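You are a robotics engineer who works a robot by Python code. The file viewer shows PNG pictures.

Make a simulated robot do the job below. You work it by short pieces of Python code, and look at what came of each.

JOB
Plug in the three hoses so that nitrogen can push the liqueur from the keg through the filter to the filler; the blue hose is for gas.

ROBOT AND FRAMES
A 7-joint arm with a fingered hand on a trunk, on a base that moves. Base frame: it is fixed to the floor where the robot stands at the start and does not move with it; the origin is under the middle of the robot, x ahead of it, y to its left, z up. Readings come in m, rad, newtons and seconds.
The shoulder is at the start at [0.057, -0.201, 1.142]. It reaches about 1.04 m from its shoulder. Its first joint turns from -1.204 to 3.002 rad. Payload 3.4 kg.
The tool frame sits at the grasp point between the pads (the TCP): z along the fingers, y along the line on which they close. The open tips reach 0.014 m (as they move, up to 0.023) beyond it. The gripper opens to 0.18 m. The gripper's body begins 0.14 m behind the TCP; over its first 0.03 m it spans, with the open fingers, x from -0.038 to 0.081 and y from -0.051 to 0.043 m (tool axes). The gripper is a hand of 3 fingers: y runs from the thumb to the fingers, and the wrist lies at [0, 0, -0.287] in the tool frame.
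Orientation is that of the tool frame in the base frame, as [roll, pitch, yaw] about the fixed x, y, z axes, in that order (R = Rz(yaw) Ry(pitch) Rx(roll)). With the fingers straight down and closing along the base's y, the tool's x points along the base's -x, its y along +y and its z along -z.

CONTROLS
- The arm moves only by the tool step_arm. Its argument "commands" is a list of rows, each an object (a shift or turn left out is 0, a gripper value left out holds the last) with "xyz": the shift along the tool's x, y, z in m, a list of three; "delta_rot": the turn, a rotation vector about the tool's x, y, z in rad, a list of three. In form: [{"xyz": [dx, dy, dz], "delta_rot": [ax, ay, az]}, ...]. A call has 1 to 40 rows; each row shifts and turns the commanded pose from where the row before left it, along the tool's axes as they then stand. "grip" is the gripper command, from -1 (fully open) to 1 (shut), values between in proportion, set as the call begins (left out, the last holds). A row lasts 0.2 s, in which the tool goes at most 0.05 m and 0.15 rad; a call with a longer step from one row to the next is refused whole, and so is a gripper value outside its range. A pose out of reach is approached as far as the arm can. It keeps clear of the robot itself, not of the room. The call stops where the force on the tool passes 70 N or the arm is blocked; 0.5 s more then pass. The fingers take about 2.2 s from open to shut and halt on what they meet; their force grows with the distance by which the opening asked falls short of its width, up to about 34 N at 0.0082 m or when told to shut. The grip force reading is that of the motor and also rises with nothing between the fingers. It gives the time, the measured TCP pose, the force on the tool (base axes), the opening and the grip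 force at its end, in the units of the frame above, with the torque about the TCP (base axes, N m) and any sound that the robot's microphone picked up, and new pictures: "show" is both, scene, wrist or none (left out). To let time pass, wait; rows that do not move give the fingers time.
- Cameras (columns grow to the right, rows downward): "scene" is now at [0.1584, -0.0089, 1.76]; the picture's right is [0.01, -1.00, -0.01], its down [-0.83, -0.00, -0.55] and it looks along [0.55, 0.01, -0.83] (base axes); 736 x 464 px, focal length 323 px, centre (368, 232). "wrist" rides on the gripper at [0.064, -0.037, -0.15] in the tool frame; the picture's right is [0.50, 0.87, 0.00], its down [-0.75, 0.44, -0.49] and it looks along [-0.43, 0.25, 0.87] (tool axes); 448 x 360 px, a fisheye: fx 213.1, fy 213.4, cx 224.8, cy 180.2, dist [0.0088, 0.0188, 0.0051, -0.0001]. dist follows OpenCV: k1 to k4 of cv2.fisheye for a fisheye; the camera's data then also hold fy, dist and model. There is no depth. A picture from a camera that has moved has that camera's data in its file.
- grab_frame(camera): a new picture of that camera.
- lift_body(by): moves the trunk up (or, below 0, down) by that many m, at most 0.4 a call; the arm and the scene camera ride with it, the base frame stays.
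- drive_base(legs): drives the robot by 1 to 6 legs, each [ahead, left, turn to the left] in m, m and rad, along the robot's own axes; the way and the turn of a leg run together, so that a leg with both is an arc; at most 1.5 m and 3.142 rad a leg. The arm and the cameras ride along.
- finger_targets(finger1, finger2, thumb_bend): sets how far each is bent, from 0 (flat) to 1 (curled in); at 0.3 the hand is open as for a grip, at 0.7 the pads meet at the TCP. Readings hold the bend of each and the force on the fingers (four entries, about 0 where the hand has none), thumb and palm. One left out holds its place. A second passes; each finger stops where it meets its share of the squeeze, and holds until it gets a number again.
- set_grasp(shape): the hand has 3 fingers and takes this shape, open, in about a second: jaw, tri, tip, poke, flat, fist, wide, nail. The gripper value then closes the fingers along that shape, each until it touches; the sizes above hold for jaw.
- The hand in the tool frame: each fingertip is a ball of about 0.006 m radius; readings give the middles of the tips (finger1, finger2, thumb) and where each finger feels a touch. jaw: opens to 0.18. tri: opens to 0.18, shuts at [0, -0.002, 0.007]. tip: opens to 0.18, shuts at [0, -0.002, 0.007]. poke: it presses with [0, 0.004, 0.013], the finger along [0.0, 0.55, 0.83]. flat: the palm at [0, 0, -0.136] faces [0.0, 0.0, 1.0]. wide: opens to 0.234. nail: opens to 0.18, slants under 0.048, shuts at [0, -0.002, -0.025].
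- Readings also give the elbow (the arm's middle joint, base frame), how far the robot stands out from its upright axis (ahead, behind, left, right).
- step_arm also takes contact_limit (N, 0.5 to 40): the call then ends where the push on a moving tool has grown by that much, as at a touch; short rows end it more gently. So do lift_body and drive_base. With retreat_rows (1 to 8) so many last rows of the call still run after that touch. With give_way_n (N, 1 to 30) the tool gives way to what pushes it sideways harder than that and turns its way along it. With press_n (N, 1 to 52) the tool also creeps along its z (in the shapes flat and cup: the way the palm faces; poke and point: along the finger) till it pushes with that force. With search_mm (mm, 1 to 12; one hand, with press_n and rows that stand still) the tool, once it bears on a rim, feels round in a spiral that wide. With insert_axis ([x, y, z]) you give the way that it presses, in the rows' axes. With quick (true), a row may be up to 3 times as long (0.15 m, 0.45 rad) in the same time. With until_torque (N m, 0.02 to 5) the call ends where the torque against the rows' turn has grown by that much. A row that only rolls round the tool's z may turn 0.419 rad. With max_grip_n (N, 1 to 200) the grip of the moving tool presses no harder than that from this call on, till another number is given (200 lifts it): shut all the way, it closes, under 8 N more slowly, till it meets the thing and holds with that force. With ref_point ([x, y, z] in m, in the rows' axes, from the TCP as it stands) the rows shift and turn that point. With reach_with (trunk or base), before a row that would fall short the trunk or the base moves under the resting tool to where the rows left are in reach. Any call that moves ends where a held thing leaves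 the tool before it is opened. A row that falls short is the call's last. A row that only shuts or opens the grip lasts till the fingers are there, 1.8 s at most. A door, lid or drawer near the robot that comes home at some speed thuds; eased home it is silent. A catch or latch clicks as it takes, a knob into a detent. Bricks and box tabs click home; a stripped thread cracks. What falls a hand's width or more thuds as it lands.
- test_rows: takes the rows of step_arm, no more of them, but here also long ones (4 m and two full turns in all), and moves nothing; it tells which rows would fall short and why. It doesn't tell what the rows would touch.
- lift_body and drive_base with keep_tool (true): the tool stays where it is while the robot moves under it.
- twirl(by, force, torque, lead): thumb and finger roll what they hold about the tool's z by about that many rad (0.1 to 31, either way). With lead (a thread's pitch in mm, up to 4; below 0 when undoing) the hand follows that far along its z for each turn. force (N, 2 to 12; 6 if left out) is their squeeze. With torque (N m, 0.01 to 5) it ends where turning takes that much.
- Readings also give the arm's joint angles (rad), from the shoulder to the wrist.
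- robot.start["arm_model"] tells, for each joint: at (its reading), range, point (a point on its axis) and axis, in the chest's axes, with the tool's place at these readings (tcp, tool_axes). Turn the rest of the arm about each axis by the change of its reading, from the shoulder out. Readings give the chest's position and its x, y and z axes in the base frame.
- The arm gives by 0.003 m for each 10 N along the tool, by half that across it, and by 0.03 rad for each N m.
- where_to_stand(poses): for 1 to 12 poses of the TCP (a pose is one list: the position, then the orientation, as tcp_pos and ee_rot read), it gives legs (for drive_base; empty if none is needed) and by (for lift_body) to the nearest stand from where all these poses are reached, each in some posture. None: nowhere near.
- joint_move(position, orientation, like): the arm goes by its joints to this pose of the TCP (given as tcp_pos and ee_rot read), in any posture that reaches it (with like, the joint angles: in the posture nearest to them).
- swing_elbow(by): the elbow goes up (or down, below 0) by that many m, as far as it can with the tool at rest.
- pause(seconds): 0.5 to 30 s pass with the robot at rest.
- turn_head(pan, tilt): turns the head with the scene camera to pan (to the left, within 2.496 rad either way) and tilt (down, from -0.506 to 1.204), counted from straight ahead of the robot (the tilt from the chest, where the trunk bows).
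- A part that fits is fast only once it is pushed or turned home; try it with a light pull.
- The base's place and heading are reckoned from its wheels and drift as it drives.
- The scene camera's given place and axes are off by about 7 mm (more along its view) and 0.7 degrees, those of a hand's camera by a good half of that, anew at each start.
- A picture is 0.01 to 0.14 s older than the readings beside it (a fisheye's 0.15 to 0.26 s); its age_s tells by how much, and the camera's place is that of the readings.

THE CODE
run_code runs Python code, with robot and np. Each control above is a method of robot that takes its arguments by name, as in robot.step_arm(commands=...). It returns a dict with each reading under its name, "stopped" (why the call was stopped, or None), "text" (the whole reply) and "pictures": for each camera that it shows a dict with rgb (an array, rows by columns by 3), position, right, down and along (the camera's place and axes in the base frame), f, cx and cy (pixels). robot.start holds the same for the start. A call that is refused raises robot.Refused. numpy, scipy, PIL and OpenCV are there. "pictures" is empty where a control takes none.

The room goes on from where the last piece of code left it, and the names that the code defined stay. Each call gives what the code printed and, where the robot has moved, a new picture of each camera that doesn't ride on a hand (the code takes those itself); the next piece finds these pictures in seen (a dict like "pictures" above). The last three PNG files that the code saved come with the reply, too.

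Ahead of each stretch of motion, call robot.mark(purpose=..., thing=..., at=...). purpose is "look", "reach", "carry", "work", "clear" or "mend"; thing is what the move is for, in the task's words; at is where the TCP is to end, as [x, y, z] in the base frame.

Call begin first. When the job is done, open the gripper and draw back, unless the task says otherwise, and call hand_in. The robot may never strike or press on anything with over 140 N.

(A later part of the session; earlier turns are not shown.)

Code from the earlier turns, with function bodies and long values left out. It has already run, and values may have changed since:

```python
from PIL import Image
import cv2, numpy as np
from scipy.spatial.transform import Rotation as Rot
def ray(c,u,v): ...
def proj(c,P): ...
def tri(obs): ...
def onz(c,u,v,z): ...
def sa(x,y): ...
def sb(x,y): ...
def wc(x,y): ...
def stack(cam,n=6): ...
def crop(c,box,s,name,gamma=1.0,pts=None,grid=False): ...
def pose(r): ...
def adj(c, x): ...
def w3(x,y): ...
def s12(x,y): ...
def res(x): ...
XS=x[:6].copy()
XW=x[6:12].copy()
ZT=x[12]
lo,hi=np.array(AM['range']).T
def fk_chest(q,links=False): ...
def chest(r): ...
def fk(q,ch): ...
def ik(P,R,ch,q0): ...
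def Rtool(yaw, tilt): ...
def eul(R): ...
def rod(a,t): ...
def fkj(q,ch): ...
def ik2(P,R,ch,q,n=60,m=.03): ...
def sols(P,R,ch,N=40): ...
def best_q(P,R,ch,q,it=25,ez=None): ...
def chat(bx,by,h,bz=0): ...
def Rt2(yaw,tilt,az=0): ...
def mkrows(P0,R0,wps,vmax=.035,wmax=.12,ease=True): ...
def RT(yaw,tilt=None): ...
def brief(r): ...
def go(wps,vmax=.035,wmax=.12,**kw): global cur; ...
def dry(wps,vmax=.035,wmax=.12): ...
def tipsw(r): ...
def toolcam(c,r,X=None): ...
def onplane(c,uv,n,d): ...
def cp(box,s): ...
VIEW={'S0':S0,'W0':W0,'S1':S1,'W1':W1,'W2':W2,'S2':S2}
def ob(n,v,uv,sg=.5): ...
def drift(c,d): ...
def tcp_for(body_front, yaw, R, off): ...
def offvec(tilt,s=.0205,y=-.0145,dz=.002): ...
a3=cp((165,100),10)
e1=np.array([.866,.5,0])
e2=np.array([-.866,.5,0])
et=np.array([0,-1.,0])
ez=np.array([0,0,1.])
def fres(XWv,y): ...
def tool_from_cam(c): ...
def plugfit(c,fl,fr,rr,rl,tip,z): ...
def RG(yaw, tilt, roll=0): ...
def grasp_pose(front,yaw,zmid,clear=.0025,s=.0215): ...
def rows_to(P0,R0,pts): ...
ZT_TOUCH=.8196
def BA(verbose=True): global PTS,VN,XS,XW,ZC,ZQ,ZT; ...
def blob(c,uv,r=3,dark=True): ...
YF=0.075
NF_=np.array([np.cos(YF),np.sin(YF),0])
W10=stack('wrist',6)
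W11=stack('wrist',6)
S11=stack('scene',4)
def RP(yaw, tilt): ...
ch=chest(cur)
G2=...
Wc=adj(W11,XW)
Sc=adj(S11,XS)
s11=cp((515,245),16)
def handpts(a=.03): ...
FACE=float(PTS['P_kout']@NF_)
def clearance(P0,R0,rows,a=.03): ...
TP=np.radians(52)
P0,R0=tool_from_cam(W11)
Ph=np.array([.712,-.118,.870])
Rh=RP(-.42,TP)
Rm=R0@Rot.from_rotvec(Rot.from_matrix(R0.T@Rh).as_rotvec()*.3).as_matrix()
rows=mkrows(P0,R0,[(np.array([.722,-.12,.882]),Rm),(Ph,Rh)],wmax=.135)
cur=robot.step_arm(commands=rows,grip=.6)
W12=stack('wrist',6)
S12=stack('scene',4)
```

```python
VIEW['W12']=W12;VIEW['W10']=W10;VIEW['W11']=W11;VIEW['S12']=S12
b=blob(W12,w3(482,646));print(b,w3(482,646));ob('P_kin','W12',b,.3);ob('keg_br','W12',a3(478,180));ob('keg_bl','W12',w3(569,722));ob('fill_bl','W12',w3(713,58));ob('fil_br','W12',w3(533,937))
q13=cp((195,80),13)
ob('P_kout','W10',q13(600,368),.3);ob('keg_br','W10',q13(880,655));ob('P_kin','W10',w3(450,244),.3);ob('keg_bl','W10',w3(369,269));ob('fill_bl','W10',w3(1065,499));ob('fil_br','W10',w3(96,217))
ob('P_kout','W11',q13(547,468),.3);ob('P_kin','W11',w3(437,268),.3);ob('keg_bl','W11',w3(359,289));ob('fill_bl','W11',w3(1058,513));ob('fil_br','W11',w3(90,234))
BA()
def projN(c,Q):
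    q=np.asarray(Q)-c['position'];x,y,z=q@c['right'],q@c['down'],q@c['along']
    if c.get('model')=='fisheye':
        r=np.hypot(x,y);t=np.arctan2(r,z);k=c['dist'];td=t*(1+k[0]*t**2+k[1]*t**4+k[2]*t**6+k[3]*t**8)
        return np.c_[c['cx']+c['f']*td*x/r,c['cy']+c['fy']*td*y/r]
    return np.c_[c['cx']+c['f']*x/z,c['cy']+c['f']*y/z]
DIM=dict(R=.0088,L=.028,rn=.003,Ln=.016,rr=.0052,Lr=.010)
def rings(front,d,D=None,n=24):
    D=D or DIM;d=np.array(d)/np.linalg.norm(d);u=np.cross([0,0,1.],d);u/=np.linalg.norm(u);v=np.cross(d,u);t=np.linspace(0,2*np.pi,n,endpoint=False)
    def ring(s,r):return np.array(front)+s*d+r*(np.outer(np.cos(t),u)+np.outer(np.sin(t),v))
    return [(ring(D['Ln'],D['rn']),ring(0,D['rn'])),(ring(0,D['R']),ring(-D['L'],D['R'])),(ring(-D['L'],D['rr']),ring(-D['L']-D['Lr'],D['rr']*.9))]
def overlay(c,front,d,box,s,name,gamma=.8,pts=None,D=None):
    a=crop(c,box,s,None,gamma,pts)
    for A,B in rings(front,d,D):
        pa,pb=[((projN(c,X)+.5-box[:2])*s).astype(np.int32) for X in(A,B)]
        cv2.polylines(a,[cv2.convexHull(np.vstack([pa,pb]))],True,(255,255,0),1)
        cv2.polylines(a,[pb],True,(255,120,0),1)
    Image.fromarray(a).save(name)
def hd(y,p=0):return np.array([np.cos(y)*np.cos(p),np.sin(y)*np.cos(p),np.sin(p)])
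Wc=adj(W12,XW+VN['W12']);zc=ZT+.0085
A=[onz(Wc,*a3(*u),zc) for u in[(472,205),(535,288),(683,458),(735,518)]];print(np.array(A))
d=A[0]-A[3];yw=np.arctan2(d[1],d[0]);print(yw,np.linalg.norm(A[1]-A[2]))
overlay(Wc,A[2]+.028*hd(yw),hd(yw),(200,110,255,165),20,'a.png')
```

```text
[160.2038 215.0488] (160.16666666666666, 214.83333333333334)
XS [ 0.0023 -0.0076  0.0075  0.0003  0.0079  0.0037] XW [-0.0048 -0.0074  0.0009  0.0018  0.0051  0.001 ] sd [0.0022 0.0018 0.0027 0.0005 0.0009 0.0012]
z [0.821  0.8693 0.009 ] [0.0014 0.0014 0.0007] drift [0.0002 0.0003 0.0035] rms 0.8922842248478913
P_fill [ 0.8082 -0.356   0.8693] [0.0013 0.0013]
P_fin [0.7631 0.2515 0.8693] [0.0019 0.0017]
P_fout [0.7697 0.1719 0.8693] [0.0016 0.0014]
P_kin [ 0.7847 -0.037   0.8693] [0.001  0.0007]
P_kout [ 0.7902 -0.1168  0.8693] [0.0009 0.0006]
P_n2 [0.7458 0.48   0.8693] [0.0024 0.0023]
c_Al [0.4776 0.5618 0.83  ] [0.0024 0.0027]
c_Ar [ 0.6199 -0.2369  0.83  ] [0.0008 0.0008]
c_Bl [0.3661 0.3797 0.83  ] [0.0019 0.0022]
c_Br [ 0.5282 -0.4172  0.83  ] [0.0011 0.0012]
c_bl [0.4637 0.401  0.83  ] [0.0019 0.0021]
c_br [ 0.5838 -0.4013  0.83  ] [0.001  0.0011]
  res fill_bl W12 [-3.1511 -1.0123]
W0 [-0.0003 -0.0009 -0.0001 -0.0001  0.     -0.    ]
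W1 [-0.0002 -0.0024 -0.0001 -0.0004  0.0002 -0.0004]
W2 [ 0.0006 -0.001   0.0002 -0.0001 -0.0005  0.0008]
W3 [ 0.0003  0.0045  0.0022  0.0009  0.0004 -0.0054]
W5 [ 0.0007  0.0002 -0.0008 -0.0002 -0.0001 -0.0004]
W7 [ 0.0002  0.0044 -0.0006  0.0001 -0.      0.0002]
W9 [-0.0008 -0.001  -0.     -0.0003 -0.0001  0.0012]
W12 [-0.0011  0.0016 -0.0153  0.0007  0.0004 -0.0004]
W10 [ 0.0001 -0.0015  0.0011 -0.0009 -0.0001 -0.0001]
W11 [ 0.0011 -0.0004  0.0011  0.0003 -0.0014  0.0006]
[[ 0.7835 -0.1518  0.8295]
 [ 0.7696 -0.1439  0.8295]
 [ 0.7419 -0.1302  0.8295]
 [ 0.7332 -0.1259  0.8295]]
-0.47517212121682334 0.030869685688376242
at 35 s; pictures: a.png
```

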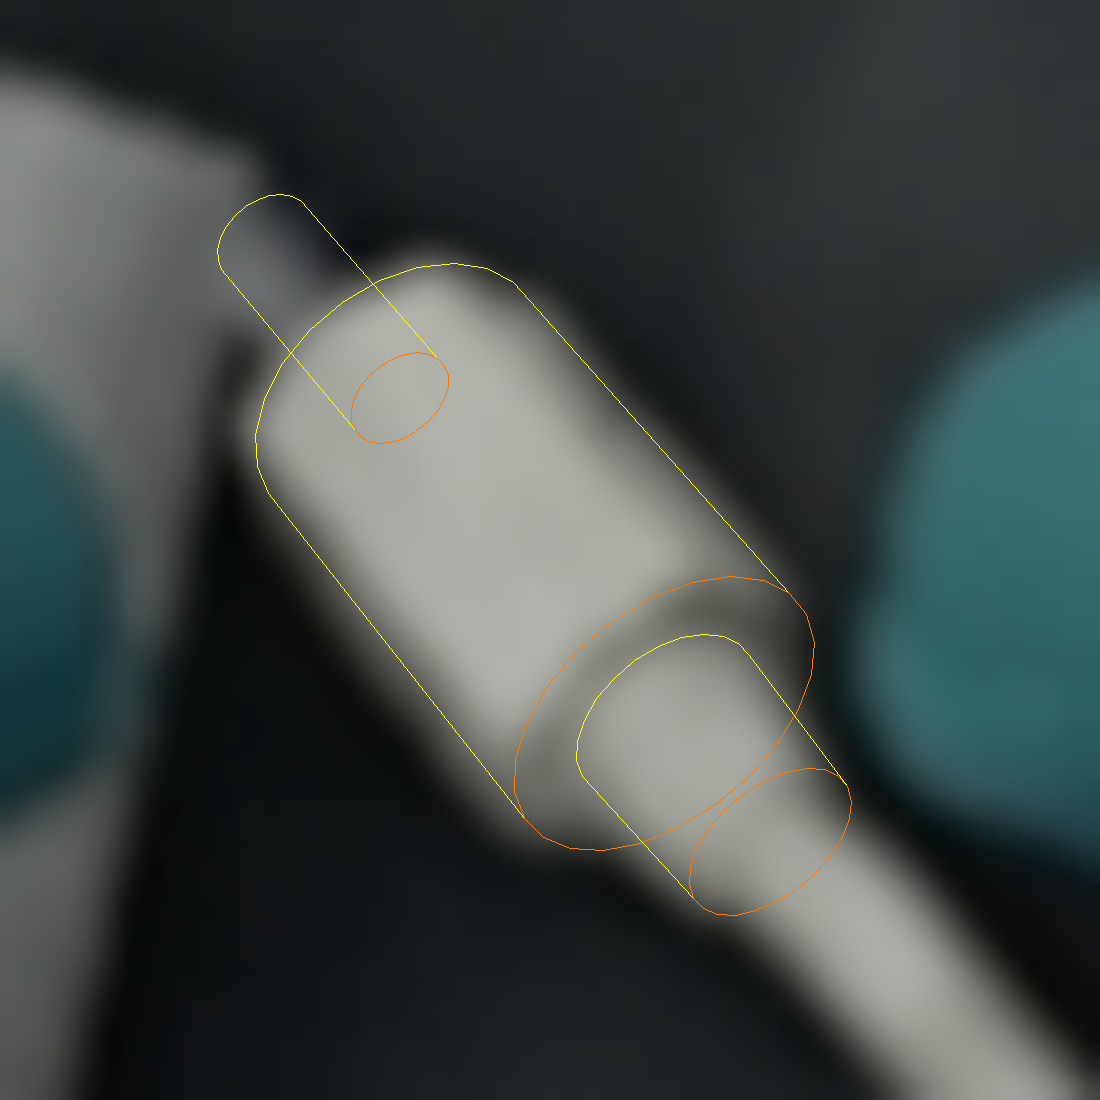

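```python
DIM.update(R=.0096,L=.030,rr=.0058)
MP=np.array([0,.0089,.0078])   # middle of fingers 1 and 2 at first touch
def pen_pose(rear,yaw,h,ahead=.0095):
    R=RP(yaw,TP);M=np.r_[rear[:2],0]+ahead*hd(yaw)+[0,0,h];return M-R@MP,R
rear=A[2]+np.array([-.0005,.0003,0]);yw=-.475
Pg,Rg=pen_pose(rear,yw,ZT_TOUCH+.013);print(Pg)
P0,R0=tool_from_cam(W12)
rows=mkrows(P0,R0,[(Pg+[0,0,.022]-.004*hd(yw),Rg),(Pg+[0,0,.010],Rg)],vmax=.01);clearance(P0,R0,rows,.021)
cur=robot.step_arm(commands=rows,grip=.69);brief(cur)
W13=stack('wrist',6);R13=cur;print(tool_from_cam(W13)[0],np.array(tipsw(cur)))
Wc=adj(W13,XW+VN['W12'])
overlay(Wc,rear+.030*hd(yw),hd(yw),(175,105,275,195),12,'a.png',pts=[proj(Wc,t) for t in tipsw(cur)])
```

```text
[ 0.7493 -0.1339  0.8444]
rows 6 clear of face plane 0.0147 of table 0.01
stopped None
t 36.7
tcp_pos [0.7487, -0.135, 0.8555]
ee_rot [-2.229, -0.002, -2.048]
force [-0.7, 0.0, -1.0]
torque [-0.02, -0.03, 0.0]
finger_gap 0.028
gripper_force 0.0
bend [0.64, 0.64, 0.64]
finger forces [0.1, 0.1, 0.1, 0.1, 0.0, 0.0]
fingertips [[0.017, 0.0094, 0.0075], [-0.0168, 0.0095, 0.007], [-0.0004, -0.0199, 0.0068]]
joint angles [0.436, 1.314, -0.321, 2.084, -2.681, 1.487, 1.346]
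elbow [0.3246, -0.3111, 1.0496]
joints allow a turn about the tool's z of [1.92, -4.538]
[ 0.7498 -0.1348  0.8556] [[ 0.741  -0.1502  0.8435]
 [ 0.7562 -0.12    0.8437]
 [ 0.7645 -0.1427  0.8671]]
at 37 s; pictures: scene, a.png
```

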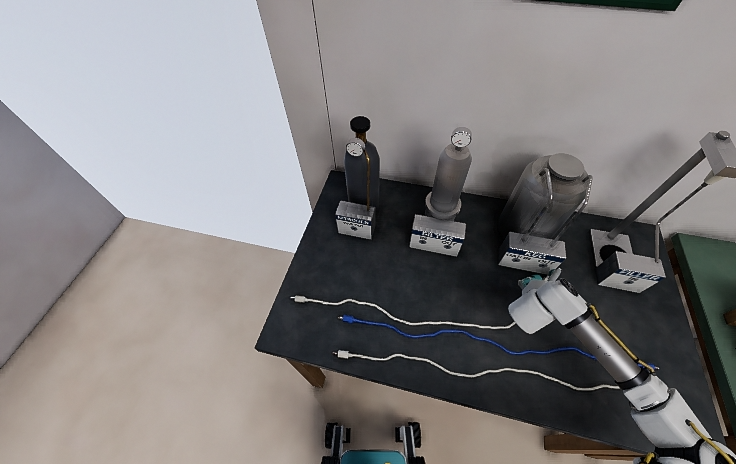

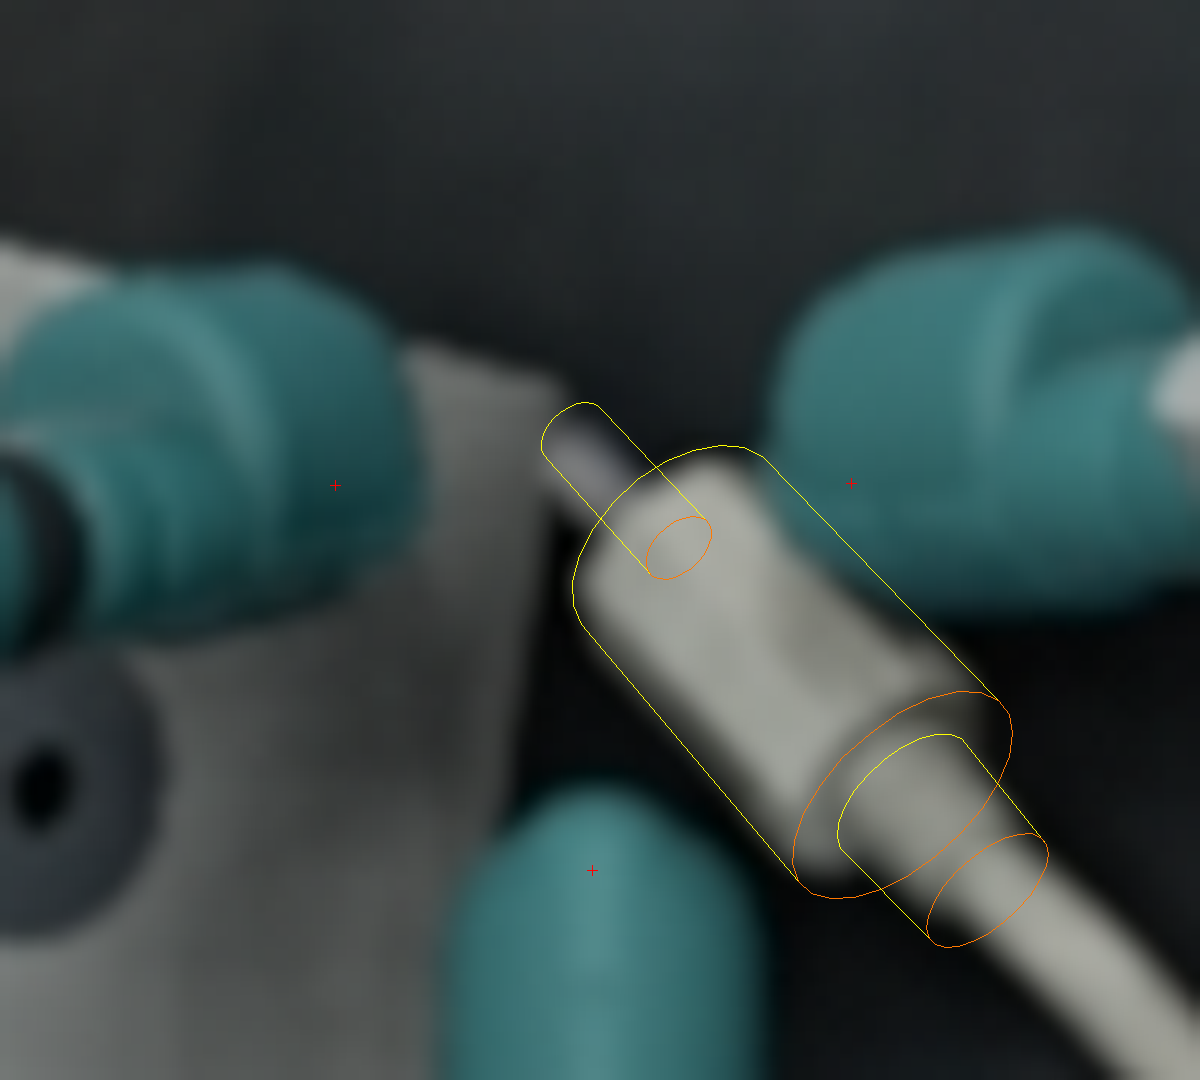

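```python
P0,R0=tool_from_cam(W13);lf=hd(yw+np.pi/2)
Pt=Pg+.0005*lf
pts=[(P0+(Pt+[0,0,.004]-P0)*k/2,R0) for k in (1,2)]+[(Pt+[0,0,.004-.0012*k],R0) for k in range(1,10)]
cur=robot.step_arm(commands=rows_to(P0,R0,pts),contact_limit=2.5);print(cur['text'])
W14=stack('wrist',4);R14=cur;P14,Rr14=tool_from_cam(W14);print(P14,np.array([P14+Rr14@np.array(t) for t in cur['fingertips']]))
print([None if t is None else P14+Rr14@np.array(t) for t in cur.get('touch',[])])
Wc=adj(W14,XW+VN['W12'])
overlay(Wc,rear+.030*hd(yw),hd(yw),(175,105,275,195),12,'a.png',pts=[proj(Wc,t) for t in tipsw(cur)])
crop(W13,(160,150,200,190),25,'b.png',.55)
```

```text
t: 39.6
tcp_pos: [0.7481, -0.1335, 0.8388]
ee_rot: [-2.224, -0.002, -2.045]
force: [1.6, -0.6, 2.6]
torque: [-0.05, -0.02, 0.01]
finger_gap: 0.0269
gripper_force: 0.1
shape: jaw
bend: [0.64, 0.64, 0.64]
finger forces: [1.4, 1.3, 0.0, 0.1, 0.1, 0.0]
fingertips: [[0.0168, 0.009, 0.0072], [-0.0168, 0.0085, 0.0072], [-0.0004, -0.0199, 0.0068]]
touch: [[0.0148, 0.0126, 0.0154], [-0.0158, 0.0122, 0.0147], -]
joint angles: [0.417, 1.299, -0.335, 2.08, -2.716, 1.471, 1.363]
elbow: [0.3231, -0.31, 1.039]
joints allow a turn about the tool's z of: [1.92, -4.538]
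trunk travel left (down, up): [-0.25, 0.293]
robot x, y, heading: [0.0369, 0.1919, 0.309]
stands out: [0.6, 0.268, 0.263, 0.656]
chest position: [0.0775, 0.2004, 1.1428]
chest axes: [[0.9446, 0.303, -0.126], [-0.3047, 0.9524, 0.0056], [0.1217, 0.0332, 0.992]]
head pan, tilt: [0.007, 0.981]
stopped in row 11: the force on the tool changed by as much as was asked; the commanded pose now lies on the row's line, as far along as the tool got
[ 0.7489 -0.1337  0.8383] [[ 0.7414 -0.1488  0.8268]
 [ 0.7571 -0.119   0.8272]
 [ 0.7647 -0.1413  0.85  ]]
[array([ 0.7462, -0.149 ,  0.819 ]), array([ 0.7599, -0.1216,  0.8197]), None]
at 40 s; pictures: scene, a.png, b.png
```

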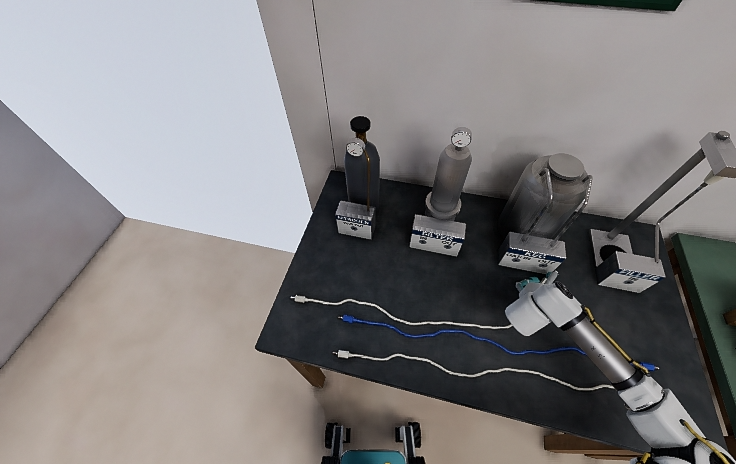

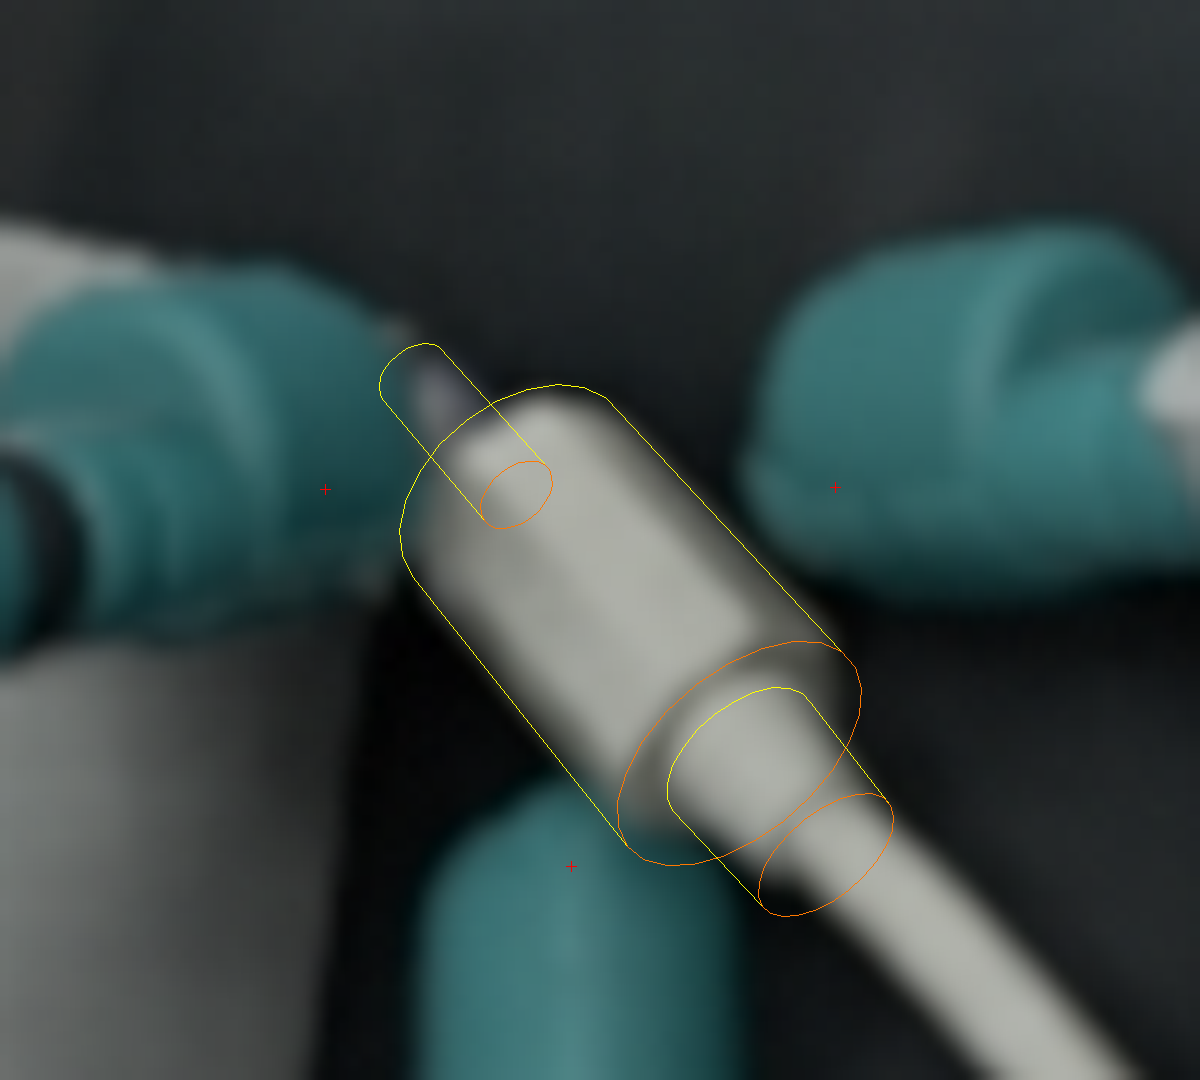

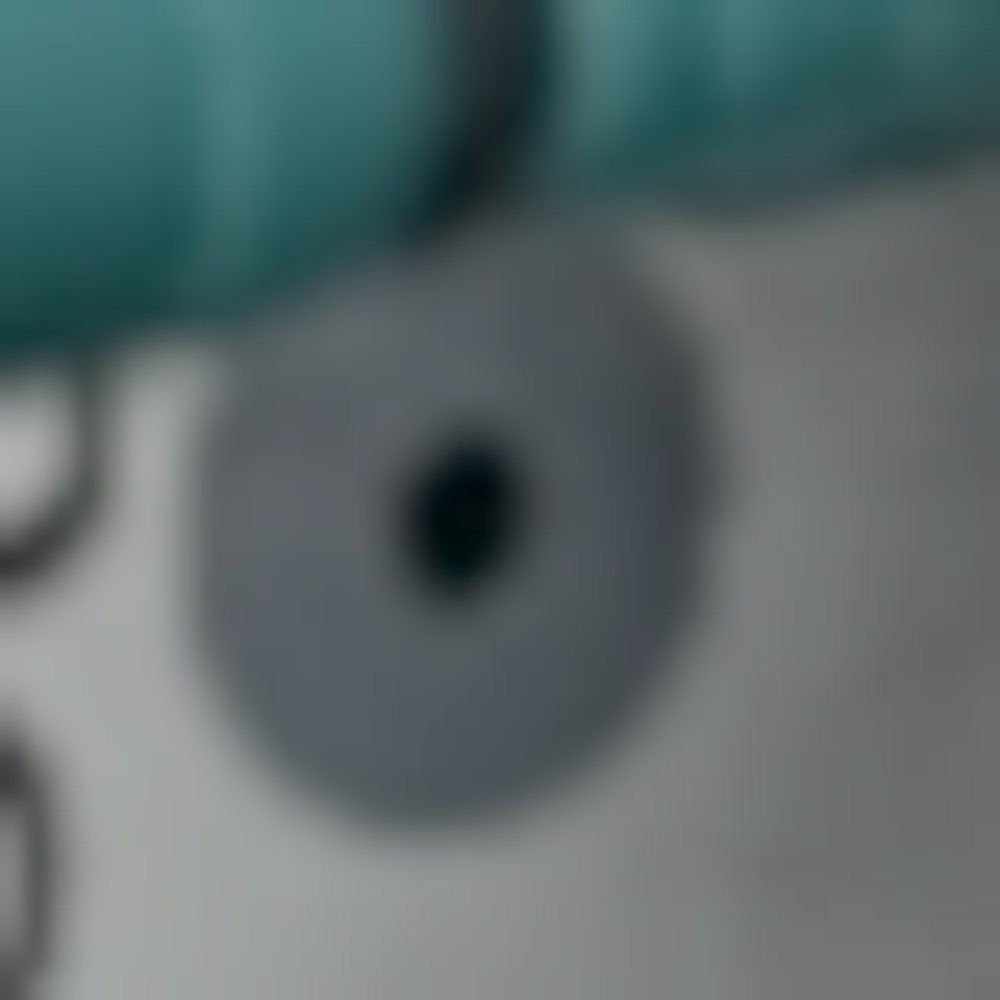

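```python
cur=robot.finger_targets(finger1=.705,finger2=.705,thumb_bend=.668);print(cur['text'])
W15=stack('wrist',6);R15=cur;P15,Rr15=tool_from_cam(W15);print(P15,np.array([P15+Rr15@np.array(t) for t in cur['fingertips']]))
print([None if t is None else P15+Rr15@np.array(t) for t in cur.get('touch',[])])
Wc=adj(W15,XW+VN['W12'])
overlay(Wc,rear+.030*hd(yw),hd(yw),(175,105,275,195),12,'a.png',pts=[proj(Wc,t) for t in tipsw(cur)])
```

```text
t: 40.5
tcp_pos: [0.748, -0.1336, 0.838]
ee_rot: [-2.228, -0.003, -2.044]
force: [0.5, -0.2, 0.6]
mean force: [0.24, -0.14, 0.84]
torque: [-0.02, -0.02, 0.03]
finger_gap: 0.0104
gripper_force: 3.9
shape: fingers
bend: [0.66, 0.66, 0.65]
finger forces: [4.1, 4.1, 0.0, 0.0, 0.1, 0.1]
fingertips: [[0.0119, 0.0053, 0.0104], [-0.0128, 0.0053, 0.0101], [0.0001, -0.0157, 0.0066]]
touch: [[0.0071, 0.0048, 0.0103], [-0.0092, 0.0049, 0.0104], -]
joint angles: [0.417, 1.299, -0.335, 2.08, -2.714, 1.471, 1.365]
elbow: [0.3253, -0.3109, 1.0396]
trunk travel left (down, up): [-0.25, 0.293]
robot x, y, heading: [0.0369, 0.1919, 0.309]
stands out: [0.599, 0.268, 0.263, 0.656]
chest position: [0.0777, 0.2003, 1.1428]
chest axes: [[0.9446, 0.303, -0.1262], [-0.3047, 0.9524, 0.0057], [0.122, 0.0331, 0.992]]
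head pan, tilt: [0.007, 0.981]
[ 0.7483 -0.1333  0.8385] [[ 0.7474 -0.1462  0.828 ]
 [ 0.7584 -0.1241  0.8281]
 [ 0.7615 -0.1401  0.8469]]
[array([ 0.7498, -0.142 ,  0.8284]), array([ 0.7572, -0.1275,  0.8282]), None]
at 41 s; pictures: scene, a.png
```

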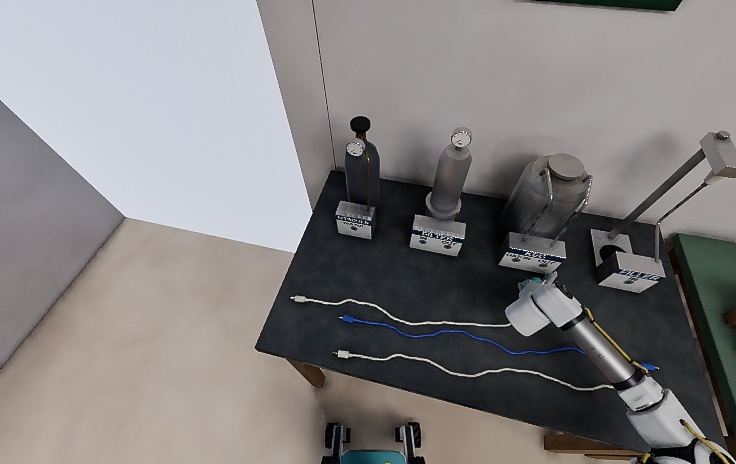

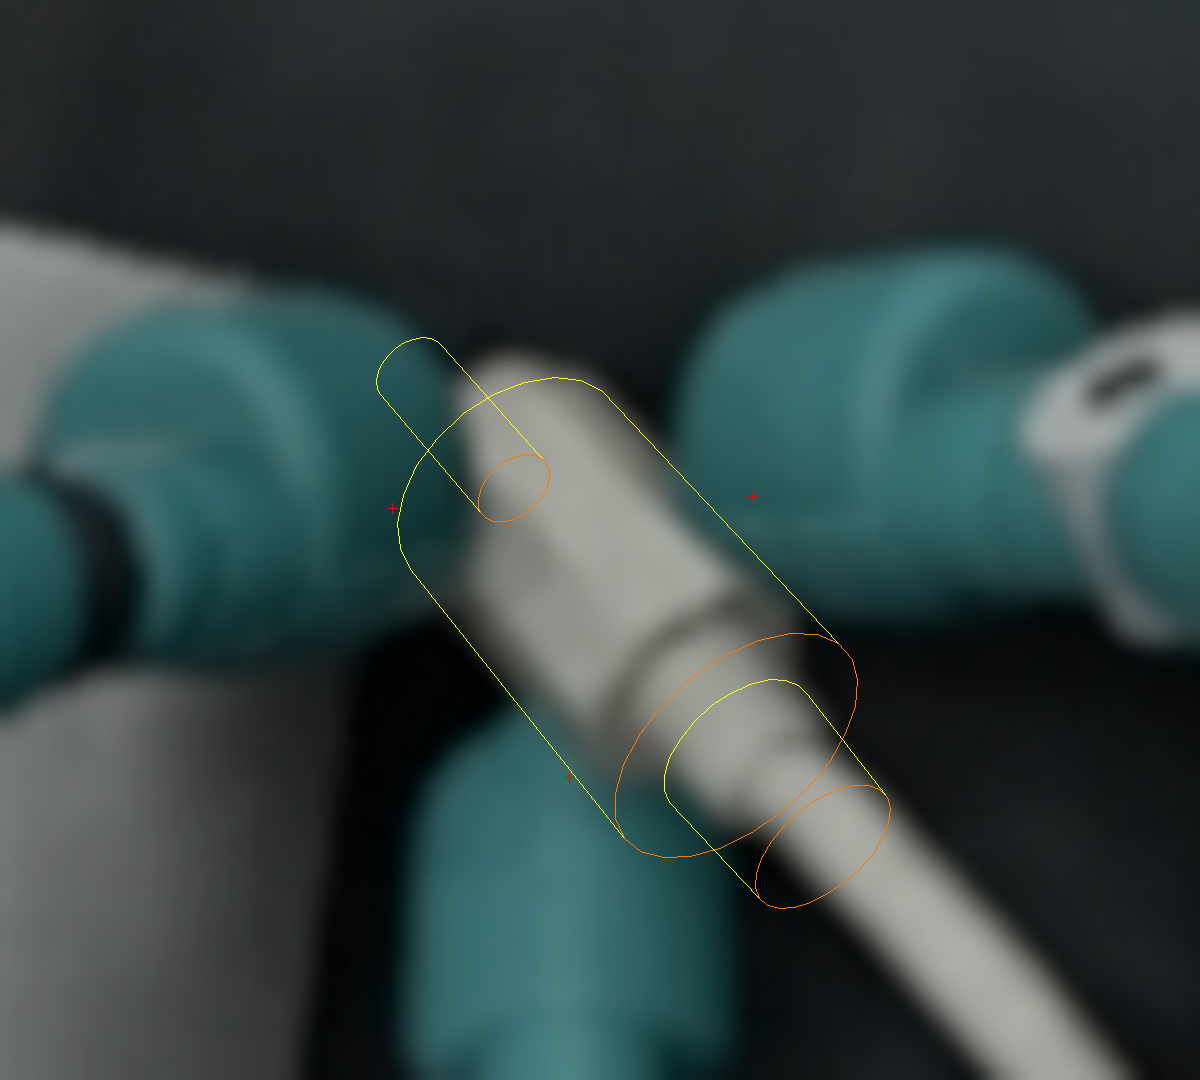

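```python
cur=robot.finger_targets(finger1=.72,finger2=.72);print(cur['text'])
W15=stack('wrist',6);R15=cur;P15,Rr15=tool_from_cam(W15);print(P15,np.array([P15+Rr15@np.array(t) for t in cur['fingertips']]))
print([None if t is None else P15+Rr15@np.array(t) for t in cur.get('touch',[])])
Wc=adj(W15,XW+VN['W12'])
overlay(Wc,rear+.035*hd(yw),hd(yw),(175,105,275,195),12,'a.png',pts=[proj(Wc,t) for t in tipsw(cur)])
```

```text
t: 41.5
tcp_pos: [0.7482, -0.1336, 0.838]
ee_rot: [-2.228, -0.003, -2.044]
force: [-0.4, -0.6, -0.9]
mean force: [0.16, -0.01, -0.11]
torque: [-0.01, -0.01, 0.01]
finger_gap: 0.0071
gripper_force: 7.8
shape: fingers
bend: [0.67, 0.67, 0.67]
finger forces: [7.2, 7.3, 0.0, 0.0, 1.0, 0.0]
fingertips: [[0.0127, 0.0029, 0.0075], [-0.0116, 0.003, 0.0077], [0.0006, -0.0147, 0.008]]
touch: [[0.0083, 0.003, 0.0078], [-0.0081, 0.0034, 0.0074], [0.0007, -0.0102, 0.0104]]
joint angles: [0.417, 1.299, -0.335, 2.08, -2.714, 1.471, 1.365]
elbow: [0.3253, -0.3109, 1.0396]
trunk travel left (down, up): [-0.25, 0.293]
robot x, y, heading: [0.0369, 0.1919, 0.309]
stands out: [0.598, 0.268, 0.263, 0.656]
chest position: [0.0779, 0.2003, 1.1428]
chest axes: [[0.9446, 0.303, -0.1263], [-0.3047, 0.9524, 0.0058], [0.1221, 0.033, 0.992]]
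head pan, tilt: [0.007, 0.981]
[ 0.7486 -0.1334  0.8385] [[ 0.7465 -0.1466  0.8317]
 [ 0.7577 -0.125   0.8314]
 [ 0.7619 -0.1409  0.8453]]
[array([ 0.7487, -0.1428,  0.8314]), array([ 0.7556, -0.1279,  0.8313]), array([ 0.7611, -0.1406,  0.8402])]
at 42 s; pictures: scene, a.png
```

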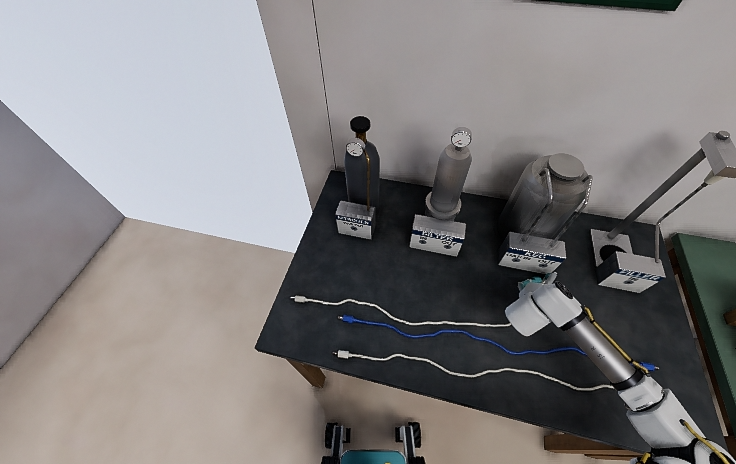

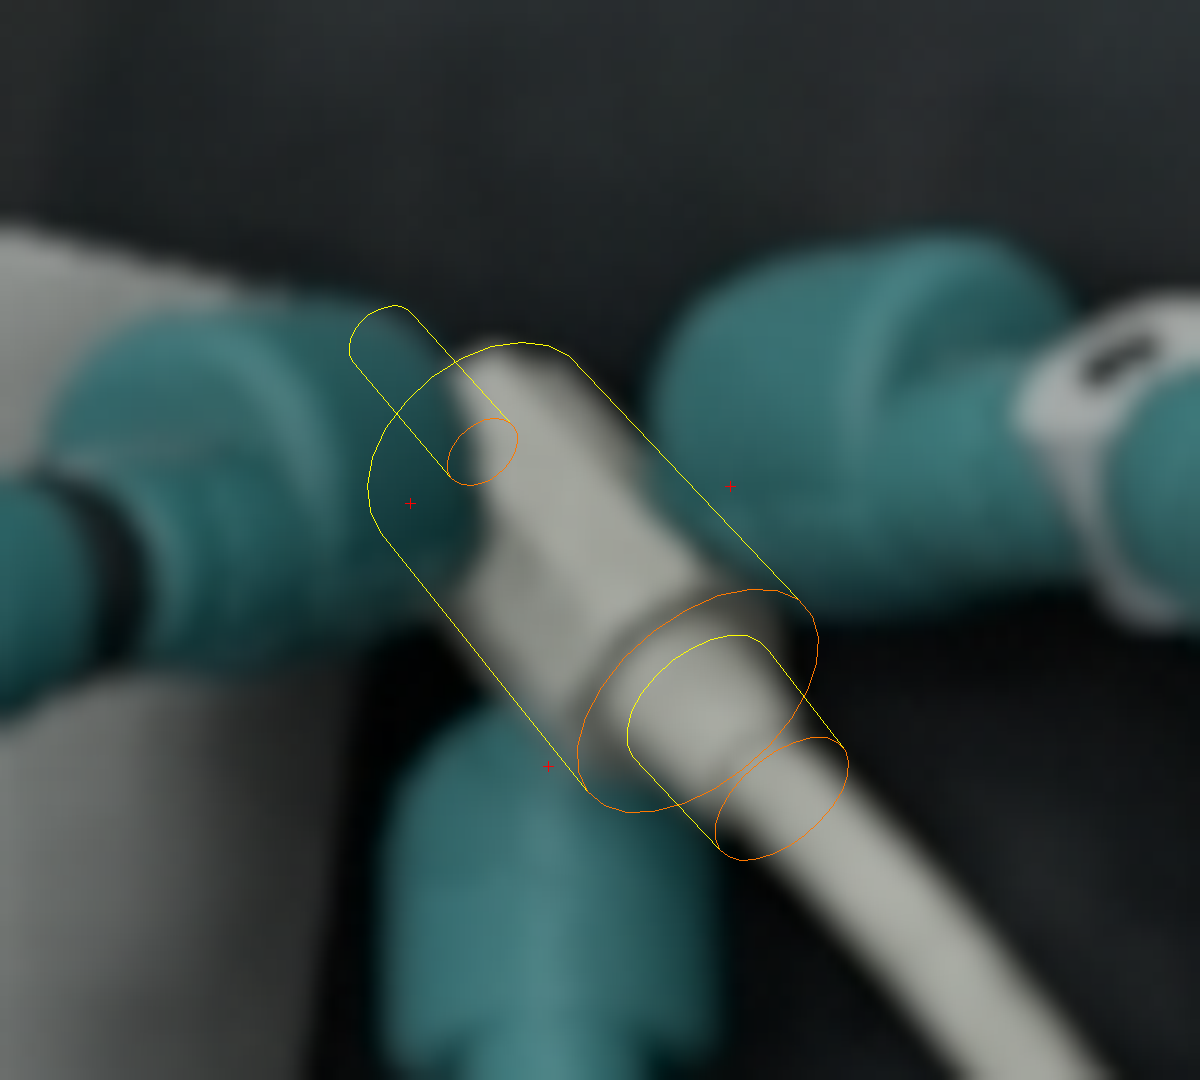

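```python
PIN=np.array([0,.003,.0076]);FT=np.array([0,-np.cos(TP),np.sin(TP)])
tipT=PIN+.0365*FT
Rn=RP(YF,TP);Pn=PTS['P_kout']-.020*NF_-Rn@tipT-[0,0,.001];print(Pn)
robot.mark(purpose='carry',thing='white hose plug to the keg OUT port',at=[float(a) for a in Pn+.036*NF_])
rows=mkrows(P15,Rr15,[(P15+[-.012,.004,.015],Rr15),(Pn,Rn)],vmax=.010,wmax=.1)
print(len(rows),robot.test_rows(commands=rows)['text'])
cur=robot.step_arm(commands=rows);print(cur['text'])
W16=stack('wrist',6);S16=stack('scene',4);R16=cur;P16,Rr16=tool_from_cam(W16);print(P16)
Wc=adj(W16,XW)
overlay(Wc,P16+Rr16@(PIN+.0205*FT),Rr16@FT,(165,95,265,185),12,'a.png',pts=[proj(Wc,PTS['P_kout'])])
crop(W16,(0,0,448,360),3,'b.png',0.7)
crop(S16,(505,245,575,315),14,'c.png',0.8)
```

```text
[ 0.7297 -0.1213  0.8753]
9 every row is in reach
fingertips at the last pose, as now bent (base frame): [[0.736, -0.134, 0.868], [0.734, -0.109, 0.868], [0.746, -0.12, 0.882]]
t: 44.6
tcp_pos: [0.7301, -0.1209, 0.8751]
ee_rot: [-2.238, 0.005, -1.503]
force: [-0.2, 0.4, 0.1]
torque: [0.02, -0.02, -0.02]
finger_gap: 0.0077
gripper_force: 7.8
shape: fingers
bend: [0.67, 0.67, 0.67]
finger forces: [7.3, 7.5, 0.1, 0.0, 0.9, 0.0]
fingertips: [[0.0127, 0.0047, 0.0073], [-0.0116, 0.003, 0.0077], [0.0006, -0.0147, 0.008]]
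touch: [[0.0097, 0.0042, 0.0093], [-0.0076, 0.0039, 0.0079], [-0.0002, -0.01, 0.0113]]
joint angles: [0.278, 1.906, -0.494, 2.107, -2.464, 0.579, 1.375]
elbow: [0.2777, -0.327, 1.2568]
joints allow a turn about the tool's z of: [1.92, -5.061]
trunk travel left (down, up): [-0.25, 0.293]
robot x, y, heading: [0.0369, 0.1918, 0.309]
stands out: [0.588, 0.268, 0.263, 0.654]
chest position: [0.0776, 0.1999, 1.1428]
chest axes: [[0.9446, 0.303, -0.126], [-0.3047, 0.9524, 0.006], [0.1218, 0.0327, 0.992]]
head pan, tilt: [0.007, 0.981]
[ 0.7296 -0.121   0.8763]
at 46 s; pictures: scene, a.png, b.png, c.png
```

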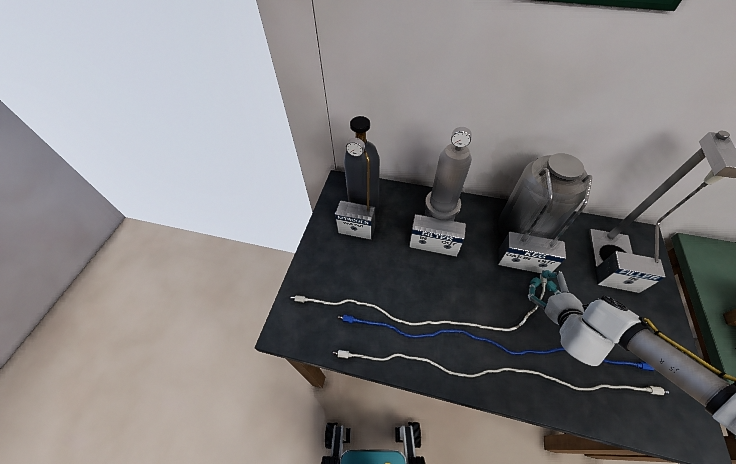

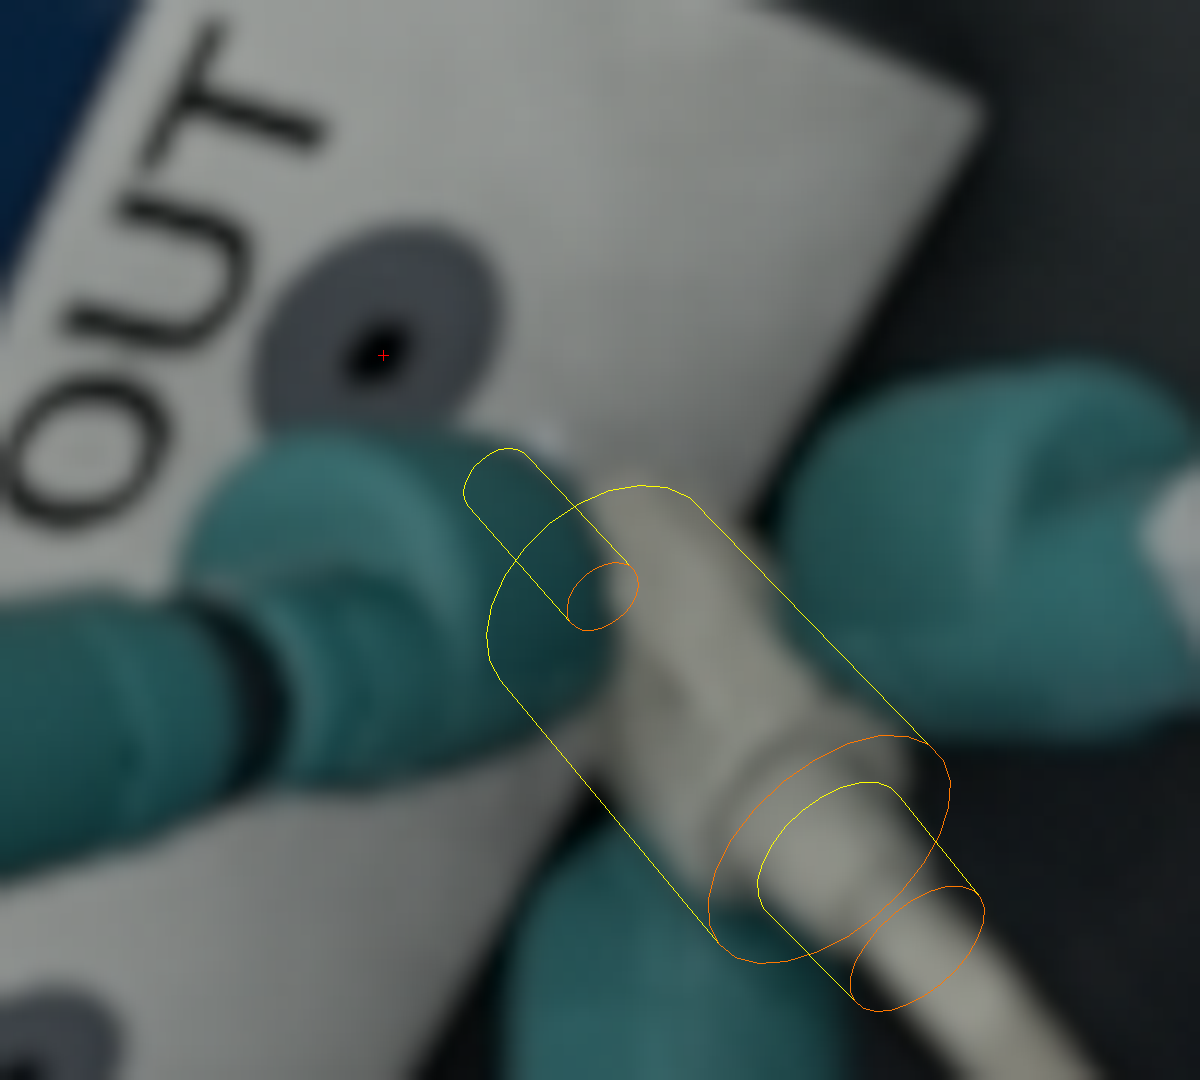

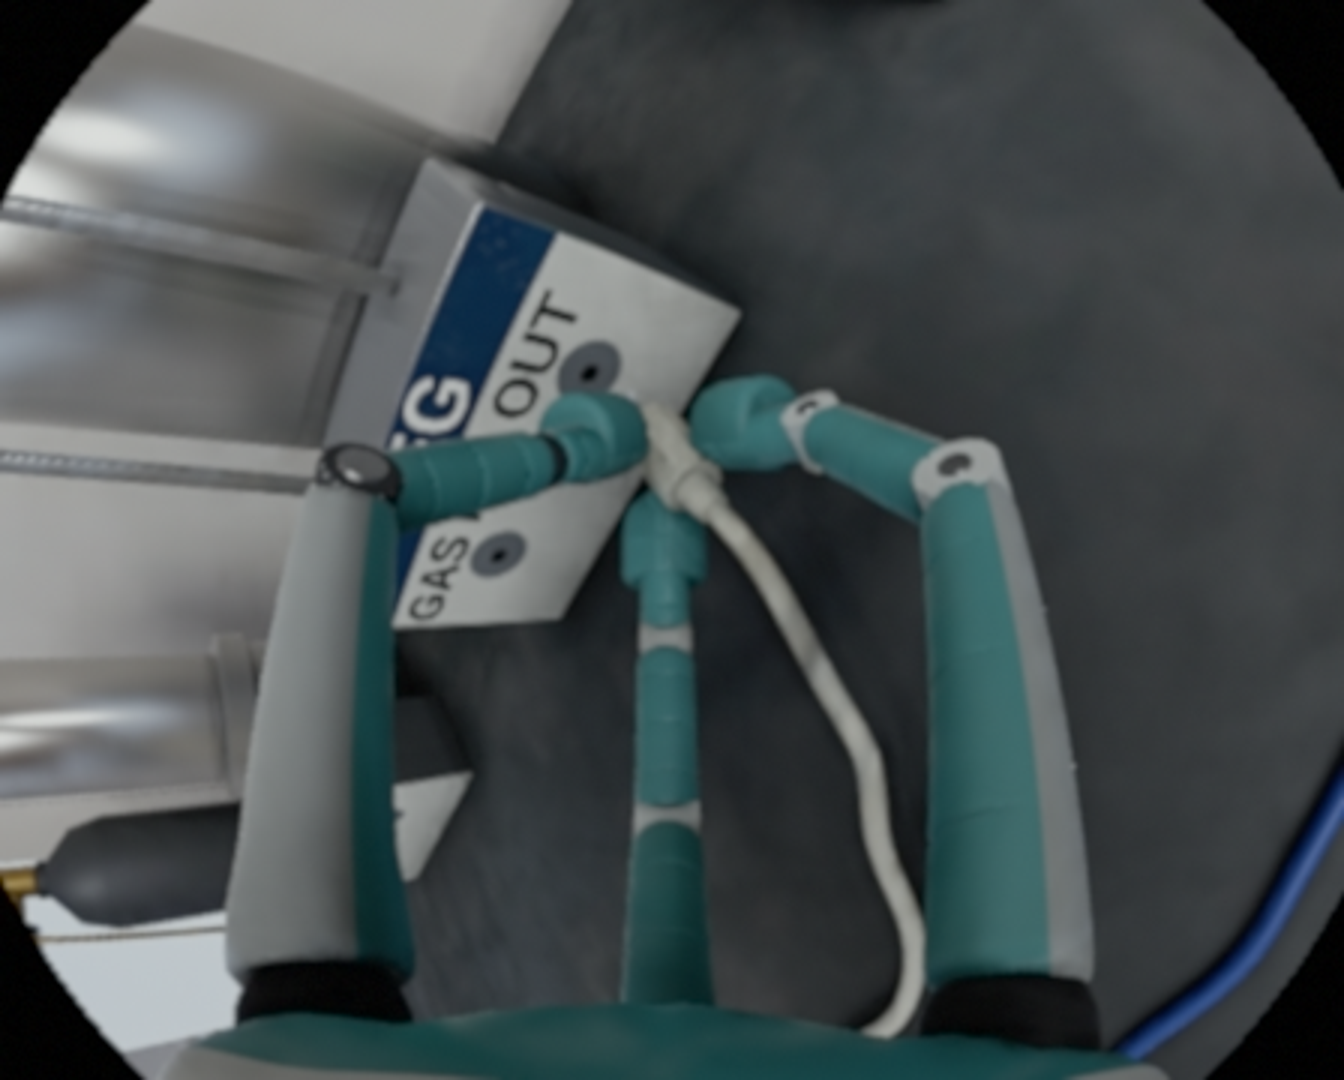

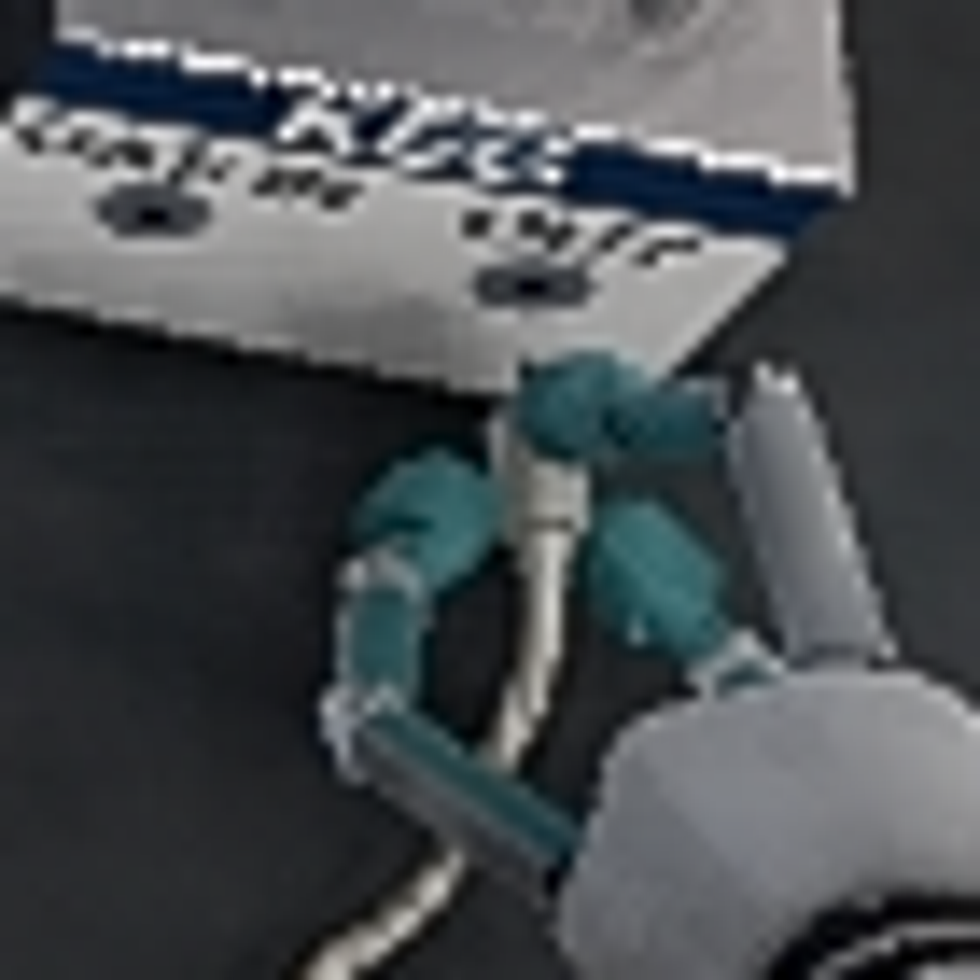

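```python
cur=robot.finger_targets(thumb_bend=.61);brief(cur)
W17=stack('wrist',8);S17=stack('scene',4);R17=cur;P17,Rr17=tool_from_cam(W17);print(P17)
Wc=adj(W17,XW)
overlay(Wc,P17+Rr17@(PIN+.0205*FT),Rr17@FT,(180,108,250,183),16,'a.png',pts=[proj(Wc,PTS['P_kout'])])
crop(W17,(180,108,250,183),16,'b.png',0.8)
crop(S17,(525,255,565,295),24,'c.png',0.8)
```

```text
stopped None
t 50.3
tcp_pos [0.7302, -0.121, 0.8747]
ee_rot [-2.235, 0.001, -1.502]
force [0.4, 1.0, -0.3]
torque [-0.04, 0.02, 0.0]
finger_gap 0.0206
gripper_force 8.0
bend [0.67, 0.67, 0.61]
finger forces [7.2, 7.4, 0.0, 0.0, 0.0, 0.0]
fingertips [[0.0131, 0.0036, 0.0081], [-0.0116, 0.003, 0.0077], [-0.0001, -0.0293, 0.0082]]
joint angles [0.278, 1.904, -0.494, 2.107, -2.466, 0.581, 1.375]
elbow [0.2772, -0.3294, 1.2552]
mean force [0.14, 0.01, -0.39]
touch [[0.0088, 0.0035, 0.0088], [-0.0086, 0.0039, 0.0081], None]
[ 0.7297 -0.1211  0.876 ]
at 50 s; pictures: scene, a.png, b.png, c.png
```

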